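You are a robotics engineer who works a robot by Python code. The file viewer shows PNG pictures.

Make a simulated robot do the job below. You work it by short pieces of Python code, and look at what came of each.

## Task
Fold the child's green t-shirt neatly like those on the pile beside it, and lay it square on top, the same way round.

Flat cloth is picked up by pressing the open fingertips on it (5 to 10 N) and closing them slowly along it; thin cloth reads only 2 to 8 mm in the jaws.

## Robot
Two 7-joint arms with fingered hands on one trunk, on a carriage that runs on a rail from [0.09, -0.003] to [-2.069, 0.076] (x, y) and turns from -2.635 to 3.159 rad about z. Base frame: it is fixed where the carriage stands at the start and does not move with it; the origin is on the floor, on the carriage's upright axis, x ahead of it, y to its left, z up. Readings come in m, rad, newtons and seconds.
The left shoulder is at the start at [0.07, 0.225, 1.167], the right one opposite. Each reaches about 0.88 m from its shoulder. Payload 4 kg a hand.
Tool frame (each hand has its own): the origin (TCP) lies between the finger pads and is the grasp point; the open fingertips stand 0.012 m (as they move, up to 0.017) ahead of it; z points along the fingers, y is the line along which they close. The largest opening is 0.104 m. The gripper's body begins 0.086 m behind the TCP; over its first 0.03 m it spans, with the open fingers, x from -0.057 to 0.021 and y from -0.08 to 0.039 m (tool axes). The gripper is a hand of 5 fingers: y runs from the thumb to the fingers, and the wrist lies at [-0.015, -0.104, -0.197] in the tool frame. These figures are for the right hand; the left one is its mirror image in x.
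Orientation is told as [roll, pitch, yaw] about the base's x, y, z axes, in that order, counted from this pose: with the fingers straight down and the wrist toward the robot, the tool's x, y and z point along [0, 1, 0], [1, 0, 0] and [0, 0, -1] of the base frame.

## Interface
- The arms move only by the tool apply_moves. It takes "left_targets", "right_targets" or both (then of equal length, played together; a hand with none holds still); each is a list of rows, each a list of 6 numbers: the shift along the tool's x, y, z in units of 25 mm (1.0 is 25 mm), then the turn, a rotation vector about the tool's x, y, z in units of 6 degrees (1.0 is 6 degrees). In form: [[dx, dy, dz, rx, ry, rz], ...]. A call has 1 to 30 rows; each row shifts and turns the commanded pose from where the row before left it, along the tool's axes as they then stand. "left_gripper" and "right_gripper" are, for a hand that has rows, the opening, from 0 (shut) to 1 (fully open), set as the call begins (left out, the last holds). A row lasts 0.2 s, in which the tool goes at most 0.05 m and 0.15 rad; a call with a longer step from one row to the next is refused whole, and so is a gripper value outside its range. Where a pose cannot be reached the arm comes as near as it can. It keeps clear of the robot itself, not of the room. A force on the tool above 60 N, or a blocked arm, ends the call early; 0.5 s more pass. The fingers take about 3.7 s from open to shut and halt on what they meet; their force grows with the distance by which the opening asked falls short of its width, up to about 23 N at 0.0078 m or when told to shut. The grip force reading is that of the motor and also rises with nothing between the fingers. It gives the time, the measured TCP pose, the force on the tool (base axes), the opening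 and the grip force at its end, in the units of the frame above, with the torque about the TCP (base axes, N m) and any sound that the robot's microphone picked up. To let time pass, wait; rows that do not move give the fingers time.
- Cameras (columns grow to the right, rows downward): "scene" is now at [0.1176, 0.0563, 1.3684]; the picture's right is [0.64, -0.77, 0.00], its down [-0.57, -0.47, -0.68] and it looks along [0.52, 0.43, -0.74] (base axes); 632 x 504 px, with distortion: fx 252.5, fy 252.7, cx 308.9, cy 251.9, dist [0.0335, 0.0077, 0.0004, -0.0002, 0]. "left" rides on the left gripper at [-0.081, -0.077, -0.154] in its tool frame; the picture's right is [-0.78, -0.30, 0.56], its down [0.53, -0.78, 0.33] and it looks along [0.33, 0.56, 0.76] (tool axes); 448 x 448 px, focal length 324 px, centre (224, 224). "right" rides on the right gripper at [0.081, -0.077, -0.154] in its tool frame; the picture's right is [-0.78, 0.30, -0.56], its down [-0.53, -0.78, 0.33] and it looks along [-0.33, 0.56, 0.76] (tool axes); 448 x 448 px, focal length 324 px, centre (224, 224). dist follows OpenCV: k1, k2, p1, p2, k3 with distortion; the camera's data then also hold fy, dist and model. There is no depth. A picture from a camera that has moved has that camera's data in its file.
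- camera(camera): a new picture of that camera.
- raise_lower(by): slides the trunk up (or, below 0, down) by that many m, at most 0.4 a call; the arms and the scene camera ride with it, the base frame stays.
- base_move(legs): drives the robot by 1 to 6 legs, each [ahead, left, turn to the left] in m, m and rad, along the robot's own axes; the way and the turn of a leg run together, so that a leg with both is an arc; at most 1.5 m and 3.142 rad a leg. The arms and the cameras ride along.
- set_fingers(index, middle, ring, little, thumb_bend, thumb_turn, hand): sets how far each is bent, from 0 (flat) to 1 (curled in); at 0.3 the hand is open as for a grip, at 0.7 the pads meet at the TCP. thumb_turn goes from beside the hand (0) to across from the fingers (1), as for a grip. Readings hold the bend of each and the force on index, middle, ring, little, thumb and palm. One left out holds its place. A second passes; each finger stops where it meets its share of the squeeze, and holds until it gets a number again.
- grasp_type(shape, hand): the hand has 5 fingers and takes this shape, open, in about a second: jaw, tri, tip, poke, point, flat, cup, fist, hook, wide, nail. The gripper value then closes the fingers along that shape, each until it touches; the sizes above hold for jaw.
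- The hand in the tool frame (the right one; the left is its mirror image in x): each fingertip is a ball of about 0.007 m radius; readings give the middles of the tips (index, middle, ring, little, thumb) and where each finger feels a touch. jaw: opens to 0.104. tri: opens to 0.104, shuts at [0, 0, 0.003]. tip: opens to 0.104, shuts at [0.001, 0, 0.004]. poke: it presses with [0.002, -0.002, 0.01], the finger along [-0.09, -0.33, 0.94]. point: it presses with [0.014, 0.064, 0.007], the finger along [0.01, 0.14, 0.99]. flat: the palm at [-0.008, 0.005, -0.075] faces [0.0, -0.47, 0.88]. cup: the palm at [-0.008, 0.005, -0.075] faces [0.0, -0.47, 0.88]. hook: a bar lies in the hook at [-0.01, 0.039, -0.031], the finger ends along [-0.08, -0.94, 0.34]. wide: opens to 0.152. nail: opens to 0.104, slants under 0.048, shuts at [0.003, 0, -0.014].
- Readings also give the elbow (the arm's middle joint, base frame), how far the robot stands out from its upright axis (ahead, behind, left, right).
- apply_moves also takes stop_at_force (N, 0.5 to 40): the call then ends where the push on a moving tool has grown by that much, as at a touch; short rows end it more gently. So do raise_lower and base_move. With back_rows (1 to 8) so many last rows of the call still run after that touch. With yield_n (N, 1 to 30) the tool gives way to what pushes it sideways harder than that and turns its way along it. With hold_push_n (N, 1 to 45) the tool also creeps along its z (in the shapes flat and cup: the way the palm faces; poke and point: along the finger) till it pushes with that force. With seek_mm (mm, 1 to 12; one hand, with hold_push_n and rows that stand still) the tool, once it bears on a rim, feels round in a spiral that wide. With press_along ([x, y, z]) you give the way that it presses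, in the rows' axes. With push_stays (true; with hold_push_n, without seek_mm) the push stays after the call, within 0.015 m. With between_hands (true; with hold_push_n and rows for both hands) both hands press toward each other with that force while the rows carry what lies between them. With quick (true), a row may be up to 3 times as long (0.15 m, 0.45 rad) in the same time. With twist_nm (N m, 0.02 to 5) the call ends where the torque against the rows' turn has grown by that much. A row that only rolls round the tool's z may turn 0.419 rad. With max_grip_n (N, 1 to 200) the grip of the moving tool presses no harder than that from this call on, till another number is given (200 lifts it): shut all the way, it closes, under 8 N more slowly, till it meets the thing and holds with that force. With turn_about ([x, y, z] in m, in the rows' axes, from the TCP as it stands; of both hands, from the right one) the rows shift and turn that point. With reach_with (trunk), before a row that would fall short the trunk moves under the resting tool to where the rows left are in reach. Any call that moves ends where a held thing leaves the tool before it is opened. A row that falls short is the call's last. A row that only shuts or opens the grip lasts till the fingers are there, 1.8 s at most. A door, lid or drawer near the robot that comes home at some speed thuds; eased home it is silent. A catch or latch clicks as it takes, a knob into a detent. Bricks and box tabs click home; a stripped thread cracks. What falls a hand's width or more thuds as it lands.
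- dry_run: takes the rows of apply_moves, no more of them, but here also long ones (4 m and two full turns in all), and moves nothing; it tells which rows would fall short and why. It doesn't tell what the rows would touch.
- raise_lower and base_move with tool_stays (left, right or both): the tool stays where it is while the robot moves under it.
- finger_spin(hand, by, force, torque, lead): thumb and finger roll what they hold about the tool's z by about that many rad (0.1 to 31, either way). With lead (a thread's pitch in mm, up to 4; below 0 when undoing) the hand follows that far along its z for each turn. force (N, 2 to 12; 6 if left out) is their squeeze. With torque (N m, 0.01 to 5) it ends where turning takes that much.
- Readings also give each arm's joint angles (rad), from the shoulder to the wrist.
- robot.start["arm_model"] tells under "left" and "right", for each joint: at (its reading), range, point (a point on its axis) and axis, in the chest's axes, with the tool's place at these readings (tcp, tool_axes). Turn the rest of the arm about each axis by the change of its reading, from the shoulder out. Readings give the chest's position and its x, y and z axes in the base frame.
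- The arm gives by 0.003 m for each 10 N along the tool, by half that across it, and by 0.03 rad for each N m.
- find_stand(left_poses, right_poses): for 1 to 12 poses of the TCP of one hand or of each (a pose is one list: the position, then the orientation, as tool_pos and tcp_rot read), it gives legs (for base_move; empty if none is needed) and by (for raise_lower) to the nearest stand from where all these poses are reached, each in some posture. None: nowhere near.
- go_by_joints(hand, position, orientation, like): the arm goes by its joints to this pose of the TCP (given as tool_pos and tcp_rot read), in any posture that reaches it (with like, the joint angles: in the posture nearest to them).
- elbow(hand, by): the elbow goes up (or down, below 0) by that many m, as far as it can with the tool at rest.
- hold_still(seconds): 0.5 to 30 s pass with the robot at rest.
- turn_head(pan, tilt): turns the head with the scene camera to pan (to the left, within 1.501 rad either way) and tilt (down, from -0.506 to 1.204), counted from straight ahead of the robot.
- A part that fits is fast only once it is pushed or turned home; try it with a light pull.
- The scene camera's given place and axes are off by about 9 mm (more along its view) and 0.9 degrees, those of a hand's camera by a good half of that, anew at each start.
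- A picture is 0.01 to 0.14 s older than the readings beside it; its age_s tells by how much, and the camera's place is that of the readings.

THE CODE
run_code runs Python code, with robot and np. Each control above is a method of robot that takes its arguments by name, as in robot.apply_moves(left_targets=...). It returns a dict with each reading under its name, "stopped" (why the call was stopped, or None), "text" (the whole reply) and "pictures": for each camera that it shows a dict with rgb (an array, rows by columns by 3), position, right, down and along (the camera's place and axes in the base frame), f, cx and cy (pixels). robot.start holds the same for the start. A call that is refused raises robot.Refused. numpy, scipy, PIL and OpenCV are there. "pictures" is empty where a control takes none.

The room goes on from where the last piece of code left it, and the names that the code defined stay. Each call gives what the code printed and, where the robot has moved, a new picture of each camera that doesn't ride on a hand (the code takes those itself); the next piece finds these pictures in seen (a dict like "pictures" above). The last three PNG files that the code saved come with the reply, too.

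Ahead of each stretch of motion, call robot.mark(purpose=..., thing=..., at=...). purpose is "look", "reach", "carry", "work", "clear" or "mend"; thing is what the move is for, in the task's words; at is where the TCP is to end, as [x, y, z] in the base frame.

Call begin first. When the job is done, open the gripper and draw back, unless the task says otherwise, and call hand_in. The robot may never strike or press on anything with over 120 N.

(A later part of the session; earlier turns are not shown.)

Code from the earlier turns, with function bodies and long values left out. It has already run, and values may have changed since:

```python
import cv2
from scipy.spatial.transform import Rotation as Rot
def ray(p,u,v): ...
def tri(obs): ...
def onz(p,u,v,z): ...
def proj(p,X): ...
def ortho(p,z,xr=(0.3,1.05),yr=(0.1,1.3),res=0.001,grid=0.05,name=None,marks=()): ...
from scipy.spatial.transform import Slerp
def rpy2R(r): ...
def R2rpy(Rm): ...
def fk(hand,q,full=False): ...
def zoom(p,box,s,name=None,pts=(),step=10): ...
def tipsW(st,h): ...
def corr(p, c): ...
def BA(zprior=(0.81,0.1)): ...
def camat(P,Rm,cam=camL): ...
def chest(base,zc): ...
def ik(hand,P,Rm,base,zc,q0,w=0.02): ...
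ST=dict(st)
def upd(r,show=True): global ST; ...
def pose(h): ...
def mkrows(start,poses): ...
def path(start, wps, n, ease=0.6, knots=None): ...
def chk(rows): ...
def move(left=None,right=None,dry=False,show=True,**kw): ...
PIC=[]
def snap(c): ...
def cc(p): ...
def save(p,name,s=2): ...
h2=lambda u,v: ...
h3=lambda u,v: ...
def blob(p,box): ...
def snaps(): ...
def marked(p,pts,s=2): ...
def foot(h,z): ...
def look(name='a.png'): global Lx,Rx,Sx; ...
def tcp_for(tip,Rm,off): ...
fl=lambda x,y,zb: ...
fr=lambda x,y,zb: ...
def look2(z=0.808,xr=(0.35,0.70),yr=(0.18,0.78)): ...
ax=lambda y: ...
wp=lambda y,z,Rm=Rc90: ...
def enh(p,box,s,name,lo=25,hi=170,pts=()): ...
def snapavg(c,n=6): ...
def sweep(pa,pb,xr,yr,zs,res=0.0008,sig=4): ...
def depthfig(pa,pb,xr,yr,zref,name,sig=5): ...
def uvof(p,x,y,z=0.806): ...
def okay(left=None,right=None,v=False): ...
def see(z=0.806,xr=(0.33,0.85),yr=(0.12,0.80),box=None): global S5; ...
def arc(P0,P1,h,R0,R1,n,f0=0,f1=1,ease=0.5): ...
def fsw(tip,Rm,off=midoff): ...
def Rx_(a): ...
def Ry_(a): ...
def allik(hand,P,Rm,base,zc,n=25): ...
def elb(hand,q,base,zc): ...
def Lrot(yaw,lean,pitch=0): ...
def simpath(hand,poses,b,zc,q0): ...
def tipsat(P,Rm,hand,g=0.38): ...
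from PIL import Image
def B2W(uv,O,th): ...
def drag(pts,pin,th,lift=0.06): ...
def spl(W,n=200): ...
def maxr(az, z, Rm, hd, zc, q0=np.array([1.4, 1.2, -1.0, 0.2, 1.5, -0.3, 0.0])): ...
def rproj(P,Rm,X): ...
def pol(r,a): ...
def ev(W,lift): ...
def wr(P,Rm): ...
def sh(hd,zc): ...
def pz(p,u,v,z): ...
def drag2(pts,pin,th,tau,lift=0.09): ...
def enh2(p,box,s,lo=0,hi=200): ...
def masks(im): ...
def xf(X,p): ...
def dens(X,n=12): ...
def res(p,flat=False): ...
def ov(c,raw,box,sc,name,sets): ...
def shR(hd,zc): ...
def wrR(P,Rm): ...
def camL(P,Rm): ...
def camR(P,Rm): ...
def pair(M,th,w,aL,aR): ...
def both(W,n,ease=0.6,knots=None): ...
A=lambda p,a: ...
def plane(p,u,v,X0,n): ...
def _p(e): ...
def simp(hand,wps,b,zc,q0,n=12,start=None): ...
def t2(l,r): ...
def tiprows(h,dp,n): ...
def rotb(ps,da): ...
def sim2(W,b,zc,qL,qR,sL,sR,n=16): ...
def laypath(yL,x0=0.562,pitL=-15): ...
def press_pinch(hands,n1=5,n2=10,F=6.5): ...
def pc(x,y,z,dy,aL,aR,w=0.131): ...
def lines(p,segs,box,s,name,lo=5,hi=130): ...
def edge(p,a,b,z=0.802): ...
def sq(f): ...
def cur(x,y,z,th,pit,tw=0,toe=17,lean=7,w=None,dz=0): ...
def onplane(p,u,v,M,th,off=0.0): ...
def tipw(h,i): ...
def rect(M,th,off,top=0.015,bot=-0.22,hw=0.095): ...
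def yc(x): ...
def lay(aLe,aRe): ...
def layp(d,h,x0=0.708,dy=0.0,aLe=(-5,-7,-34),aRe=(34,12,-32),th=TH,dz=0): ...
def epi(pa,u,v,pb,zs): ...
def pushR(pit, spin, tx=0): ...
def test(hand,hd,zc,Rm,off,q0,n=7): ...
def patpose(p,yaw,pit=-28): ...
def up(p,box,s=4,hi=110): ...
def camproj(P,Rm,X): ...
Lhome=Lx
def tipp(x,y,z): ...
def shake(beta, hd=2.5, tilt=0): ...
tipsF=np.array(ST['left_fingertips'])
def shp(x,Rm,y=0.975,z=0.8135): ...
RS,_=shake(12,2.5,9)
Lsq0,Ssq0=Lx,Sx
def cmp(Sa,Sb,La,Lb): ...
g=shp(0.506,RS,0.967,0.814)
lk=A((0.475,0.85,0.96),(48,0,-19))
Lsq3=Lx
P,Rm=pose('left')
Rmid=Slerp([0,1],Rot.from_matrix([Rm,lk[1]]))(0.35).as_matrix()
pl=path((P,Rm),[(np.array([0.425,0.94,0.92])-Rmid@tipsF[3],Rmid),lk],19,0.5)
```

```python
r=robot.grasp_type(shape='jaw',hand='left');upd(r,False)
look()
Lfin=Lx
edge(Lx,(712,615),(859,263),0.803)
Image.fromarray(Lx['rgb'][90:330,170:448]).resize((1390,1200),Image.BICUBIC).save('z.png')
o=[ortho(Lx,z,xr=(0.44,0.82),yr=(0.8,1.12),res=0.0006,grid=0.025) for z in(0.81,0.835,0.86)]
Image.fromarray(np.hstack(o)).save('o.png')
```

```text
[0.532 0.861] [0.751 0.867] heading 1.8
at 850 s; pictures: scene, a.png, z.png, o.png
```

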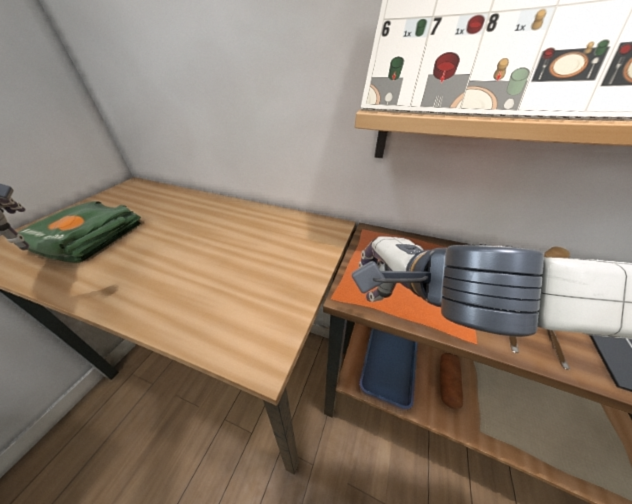

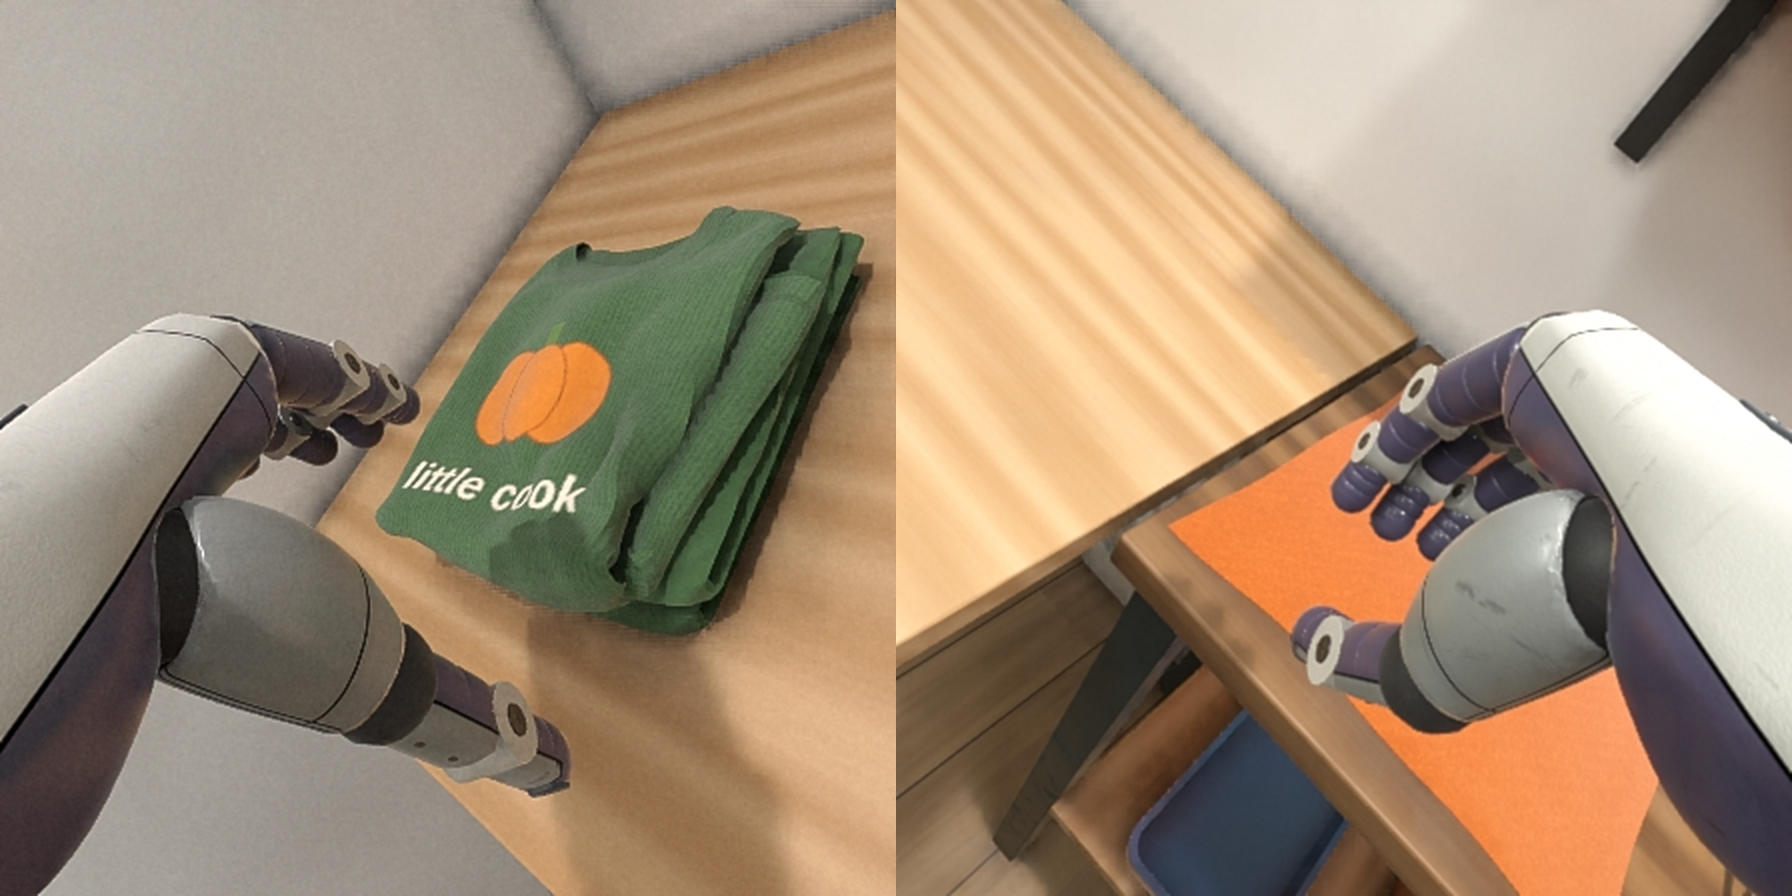

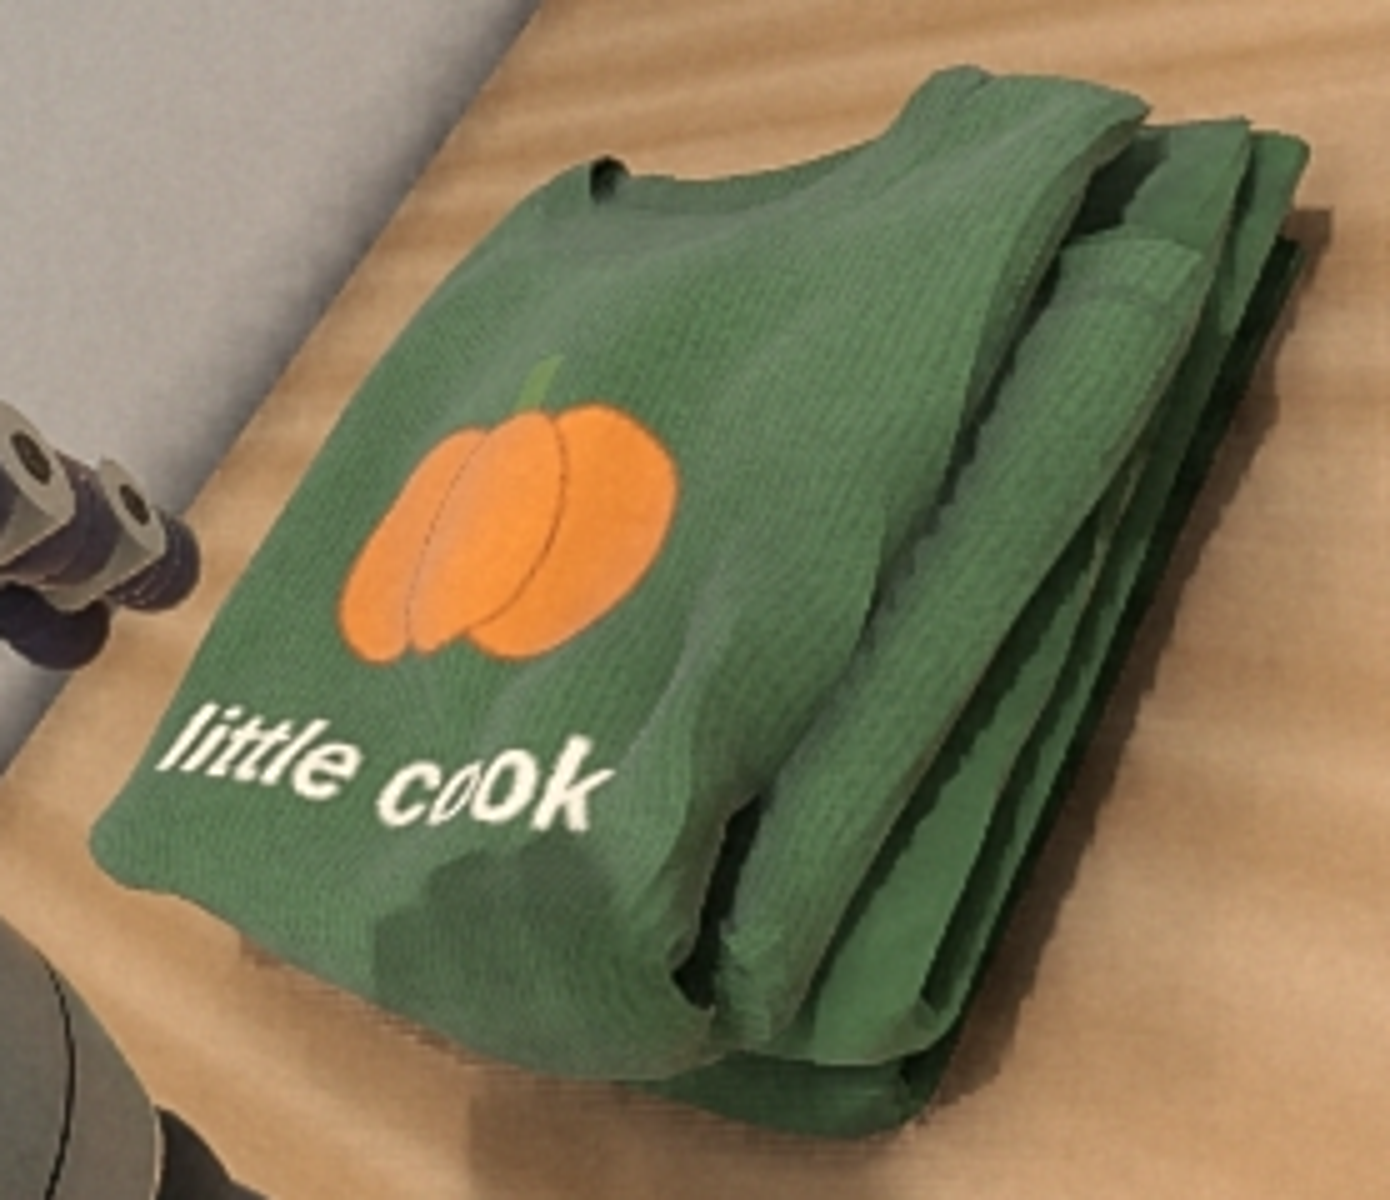

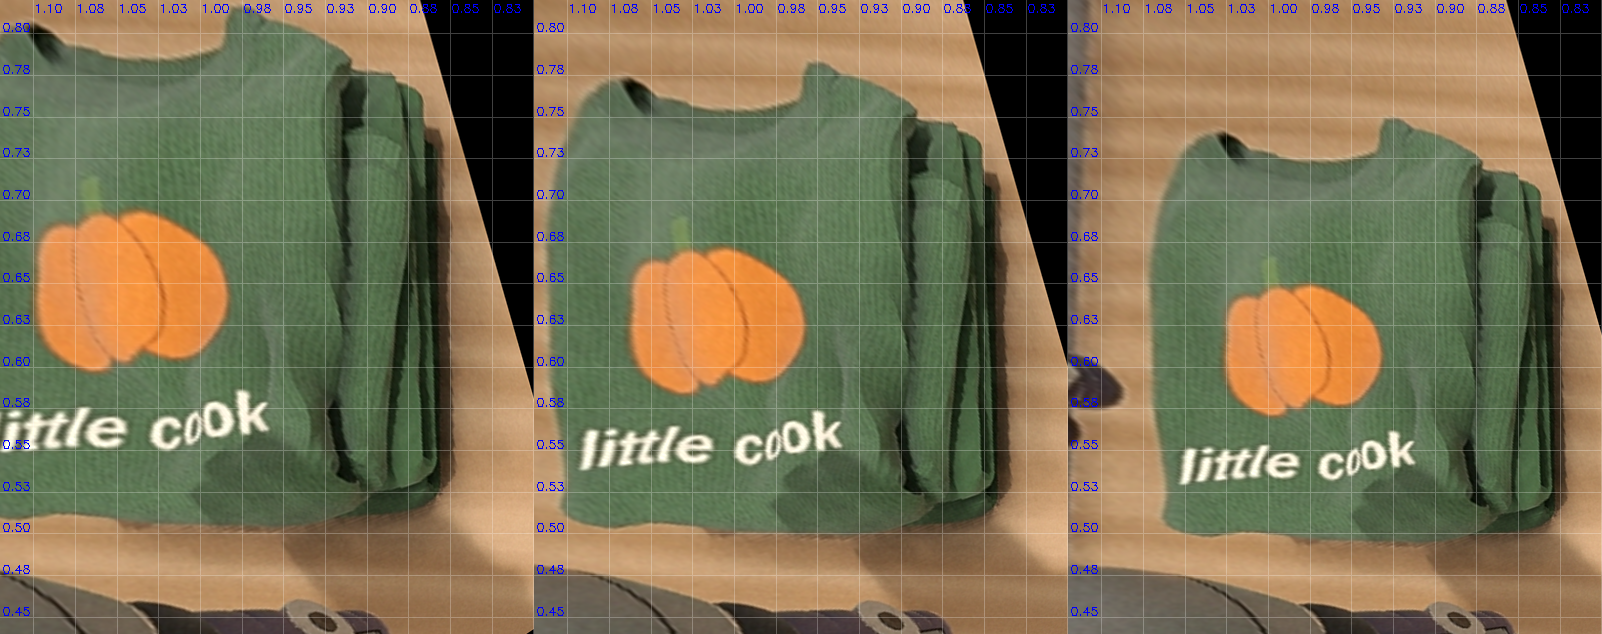

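```python
for nm,(a,b) in dict(stem=((1577,657),(561,324)),kbot=((1348,708),(577,514)),ktop=((1372,685),(577,477)),lneck=((1645,667),(582,244)),pjR=((1552,660),(562,347)),pjB=((1435,597),(527,433))).items():
    X,e=tri([(Lsq3,(a[0]-896)/2,a[1]/2),(Lfin,b[0]/2,b[1]/2)]);print(nm,np.round(X,3),np.round(e[0],4))
S0=[p for p in PIC if p['cam']=='scene'][0]
Image.fromarray(np.hstack([np.asarray(Image.fromarray(robot.start['pictures']['scene']['rgb']).resize((948,756),Image.LANCZOS)),np.asarray(Image.fromarray(Sx['rgb']).resize((948,756),Image.LANCZOS))])).save('s.png')
print(ST['left_elbow'],ST['right_elbow'])
```

```text
stem [0.646 0.97  0.876] 0.0036
kbot [0.527 0.875 0.897] 0.0005
ktop [0.552 0.904 0.874] 0.0022
lneck [0.752 1.038 0.847] 0.0028
pjR [0.627 0.957 0.878] 0.0033
pjB [0.571 0.948 0.875] 0.0033
[0.085, 0.568, 1.095] [0.4969, -0.367, 1.11]
at 850 s; pictures: s.png
```

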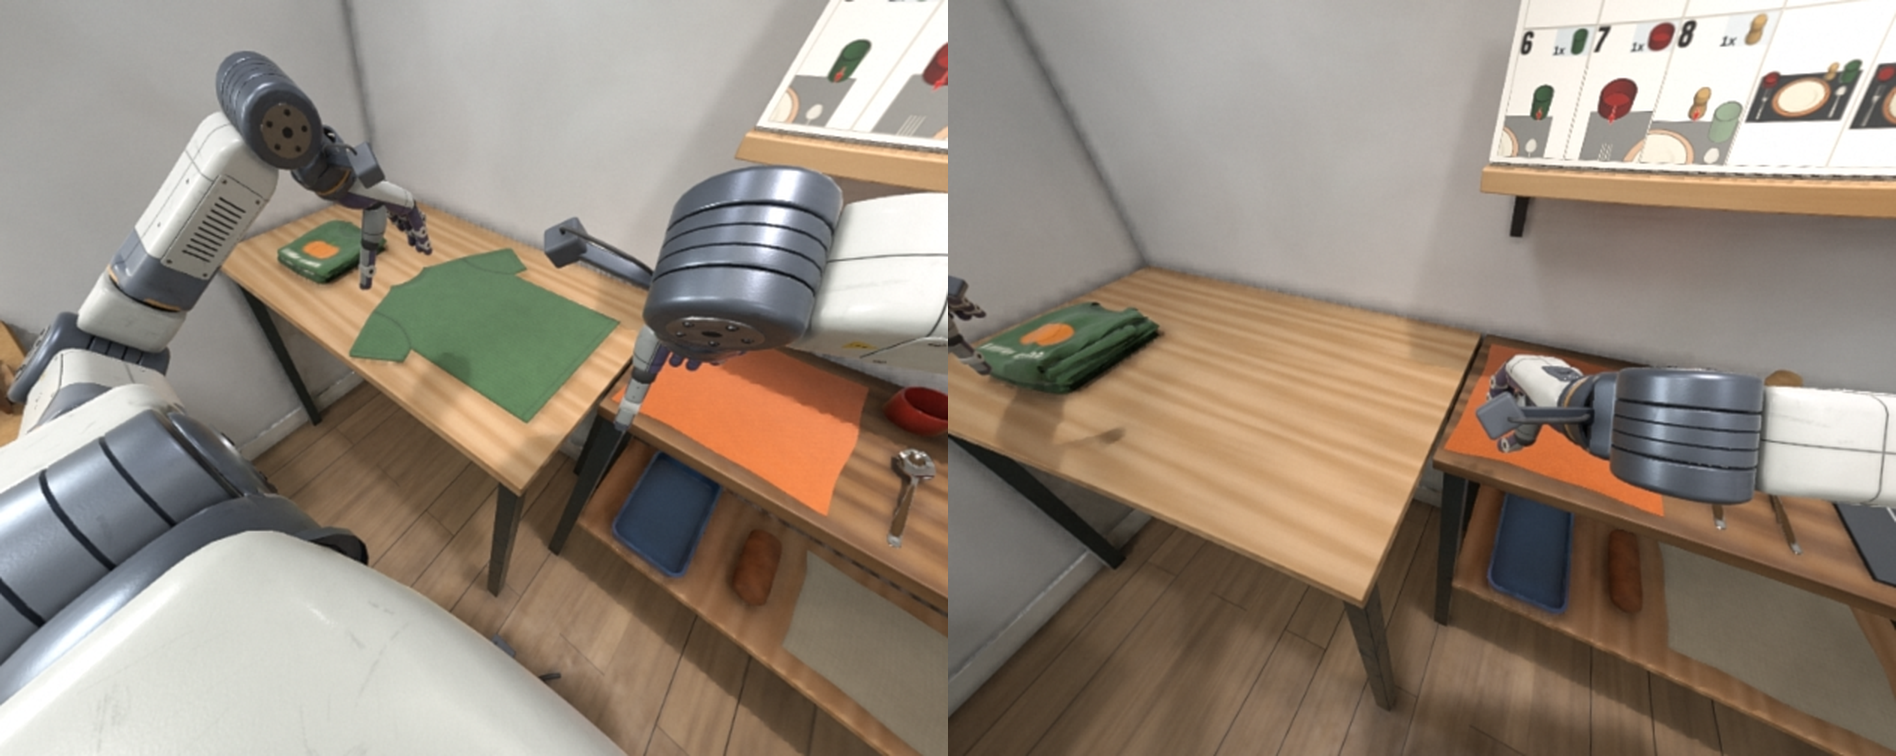

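```python
for nm,(a,b) in dict(karm=((1348,708),(585,489)),ktop=((1372,678),(565,477)),kfoot=((1315,690),(577,514))).items():
    X,e=tri([(Lsq3,(a[0]-896)/2,a[1]/2),(Lfin,b[0]/2,b[1]/2)]);print(nm,np.round(X,3),np.round(e[0],4))
end=A((0.45,0.66,1.0),(58,0,-19))
print(camproj(*end,[(0.5,0.86,0.82),(0.5,1.06,0.85),(0.76,1.05,0.86),(0.75,0.86,0.81)]))
robot.mark(purpose='clear',thing='the folded green t-shirt on the pile',at=end[0].tolist())
pl=path(pose('left'),[end],12);pr=[pose('right')]*12
if okay(pl,pr,True):
    r=move(left=pl,right=pr,left_gripper=1.0,right_gripper=1.0)
    look()
    Image.fromarray(Sx['rgb'][170:300,0:170]).resize((1360,1040),Image.BICUBIC).save('z.png')
```

```text
karm [0.545 0.893 0.877] 0.0029
ktop [0.545 0.899 0.884] 0.0033
kfoot [0.533 0.89  0.878] 0.0019
[[255, 256], [184, 212], [266, 106], [356, 129]]
    ok
t 853.1 stopped: None base [0.0889, -0.0028, 0.147] chest [0.0896, -0.0032, 1.1035]
  left [0.4499, 0.6608, 1.0001] [0.005, -0.333, 1.009] F [-0.2, 0.4, 0.3] w 0.1014 g 0.0 ff [0.1, 0.0, 0.0, 0.0, 0.0, 0.0] q [-0.665, 1.347, 0.958, 2.044, 0.66, -1.443, 1.066]
  right [0.5499, 0.05, 0.9705] [0.178, -0.257, 0.394] F [-1.2, 0.6, -0.1] w 0.0978 g 0.0 ff [0.0, 0.1, 0.0, 0.1, 0.1, 0.0] q [1.587, 0.667, -1.487, 2.358, 0.759, -1.368, 1.557]
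  >> left joints allow a turn about the tool's z of: [3.84, -1.92]
  >> right joints allow a turn about the tool's z of: [1.571, -4.363]
at 854 s; pictures: scene, a.png, z.png
```

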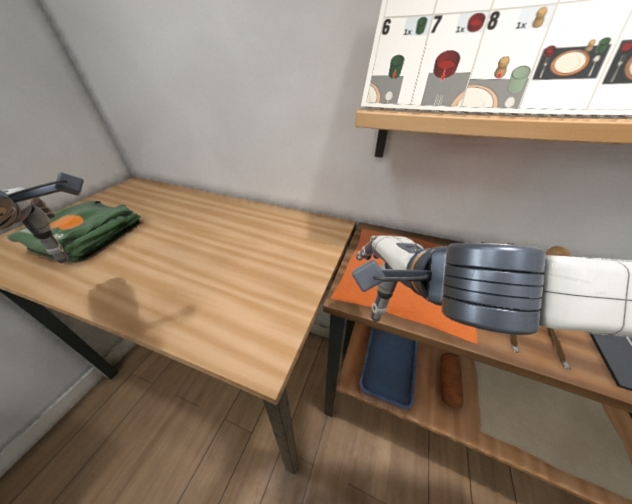

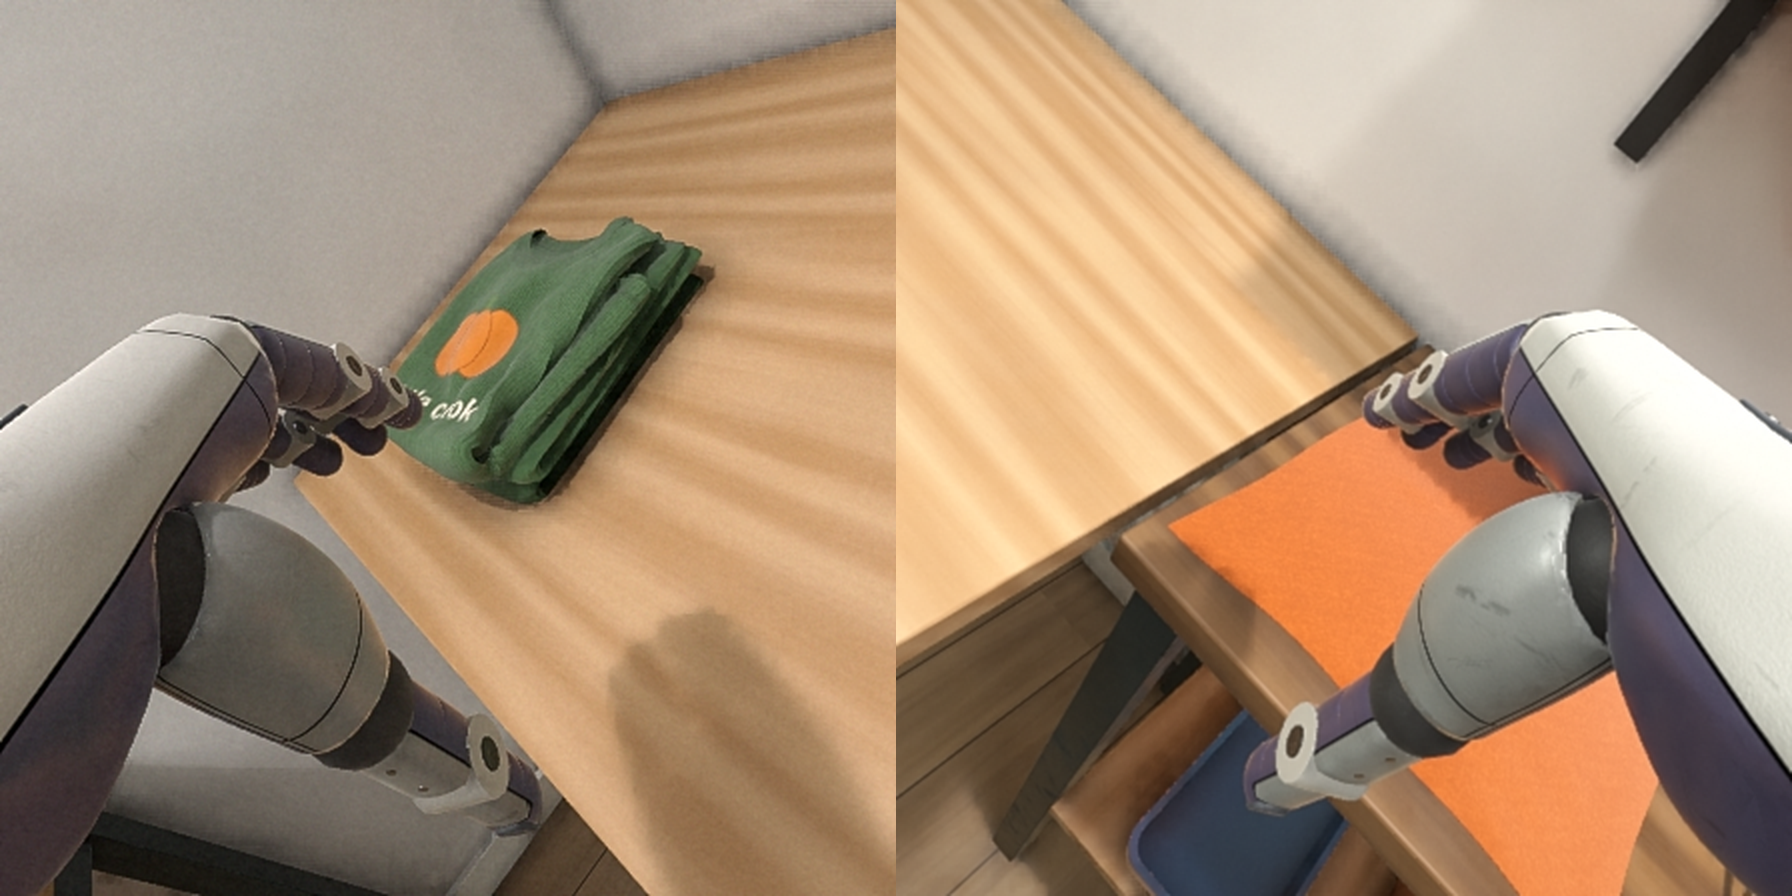

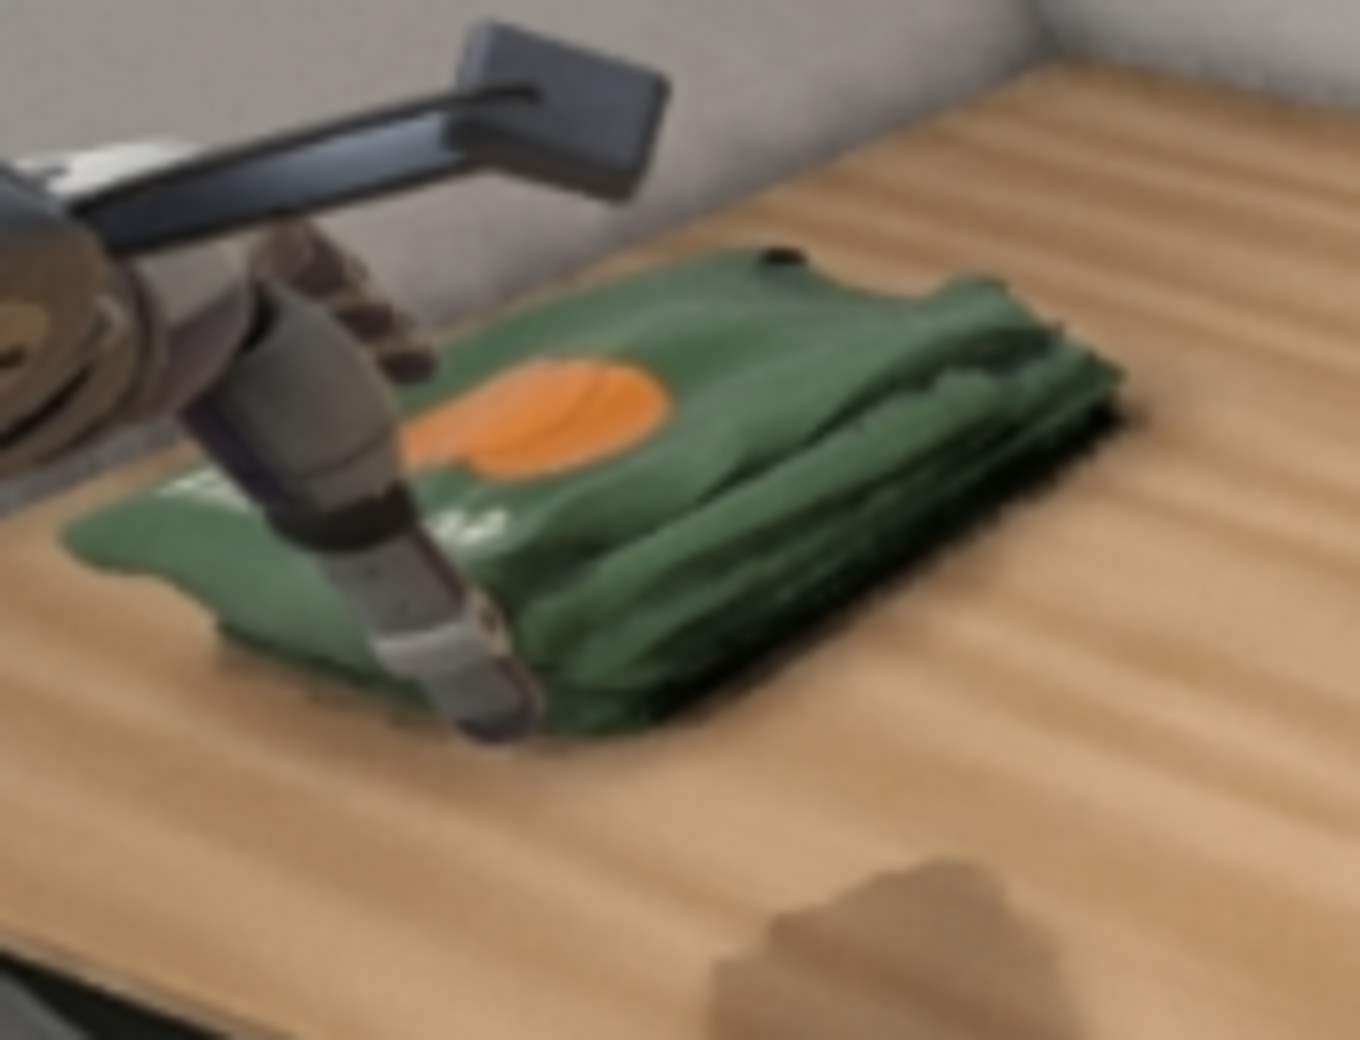

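```python
a=cv2.resize(Lfin['rgb'][90:330,180:440],None,fx=3.5,fy=3.5,interpolation=cv2.INTER_CUBIC)
b=cv2.resize(Lx['rgb'][95:263,185:367],None,fx=5,fy=5,interpolation=cv2.INTER_CUBIC)
Image.fromarray(np.hstack([a,b])).save('z.png')
for nm,(p,q) in dict(karm=((585,489),(478,408)),kfoot=((577,514),(474,421)),c=((498,497),(435,408)),stem=((561,324),(492,299)),lneck=((582,244),(540,230)),rneck=((722,207),(622,218)),rsh=((799,222),(663,238)),pjB=((527,433),(455,372)),hem=((825,280),(650,281)),topFR=((863,238),(701,251)),lowFR=((860,277),(704,278)),gap=((615,567),(482,455))).items():
    X,e=tri([(Lfin,p[0]/2,p[1]/2),(Lx,q[0]/2,q[1]/2)]);print(nm,np.round(X,3),np.round(e[0],4))
```

```text
karm [0.549 0.901 0.872] 0.0004
kfoot [0.54  0.906 0.864] 0.0006
c [0.537 0.955 0.869] 0.0006
stem [0.635 0.958 0.889] 0.0012
lneck [0.748 1.036 0.852] 0.0002
rneck [0.751 0.927 0.857] 0.0005
rsh [0.741 0.883 0.845] 0.001
pjB [0.567 0.944 0.882] 0.0012
hem [0.687 0.848 0.856] 0.0006
topFR [0.742 0.856 0.829] 0.0001
lowFR [0.737 0.862 0.806] 0.0002
gap [0.521 0.873 0.864] 0.0003
at 854 s; pictures: z.png
```

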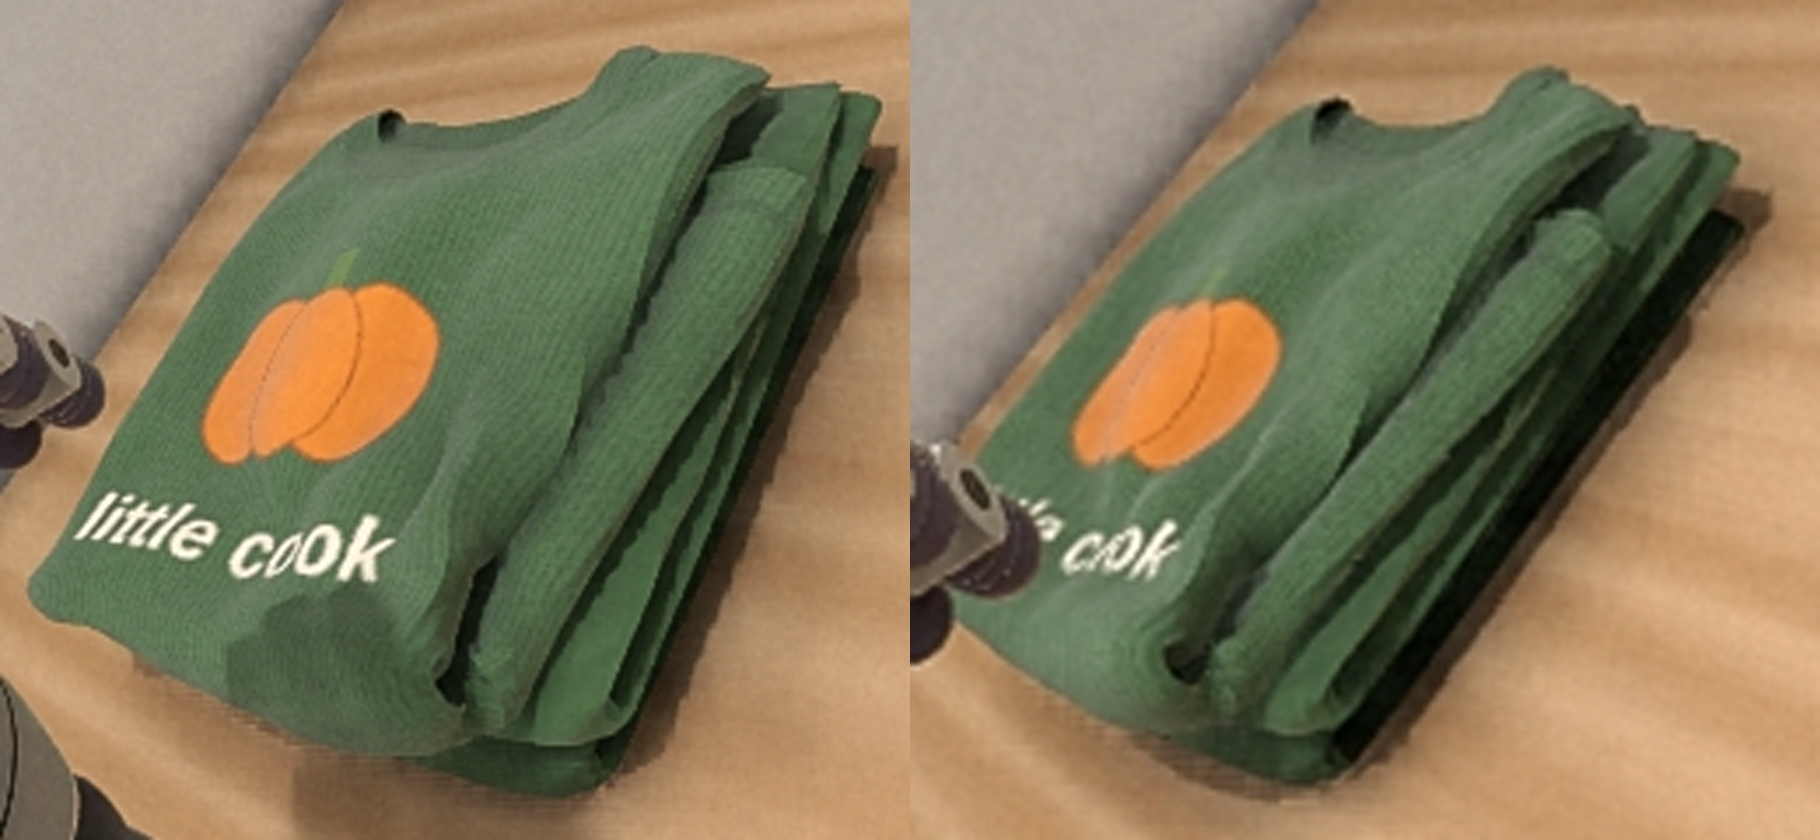

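Request:
hand_in()

```text
Handed in.
```

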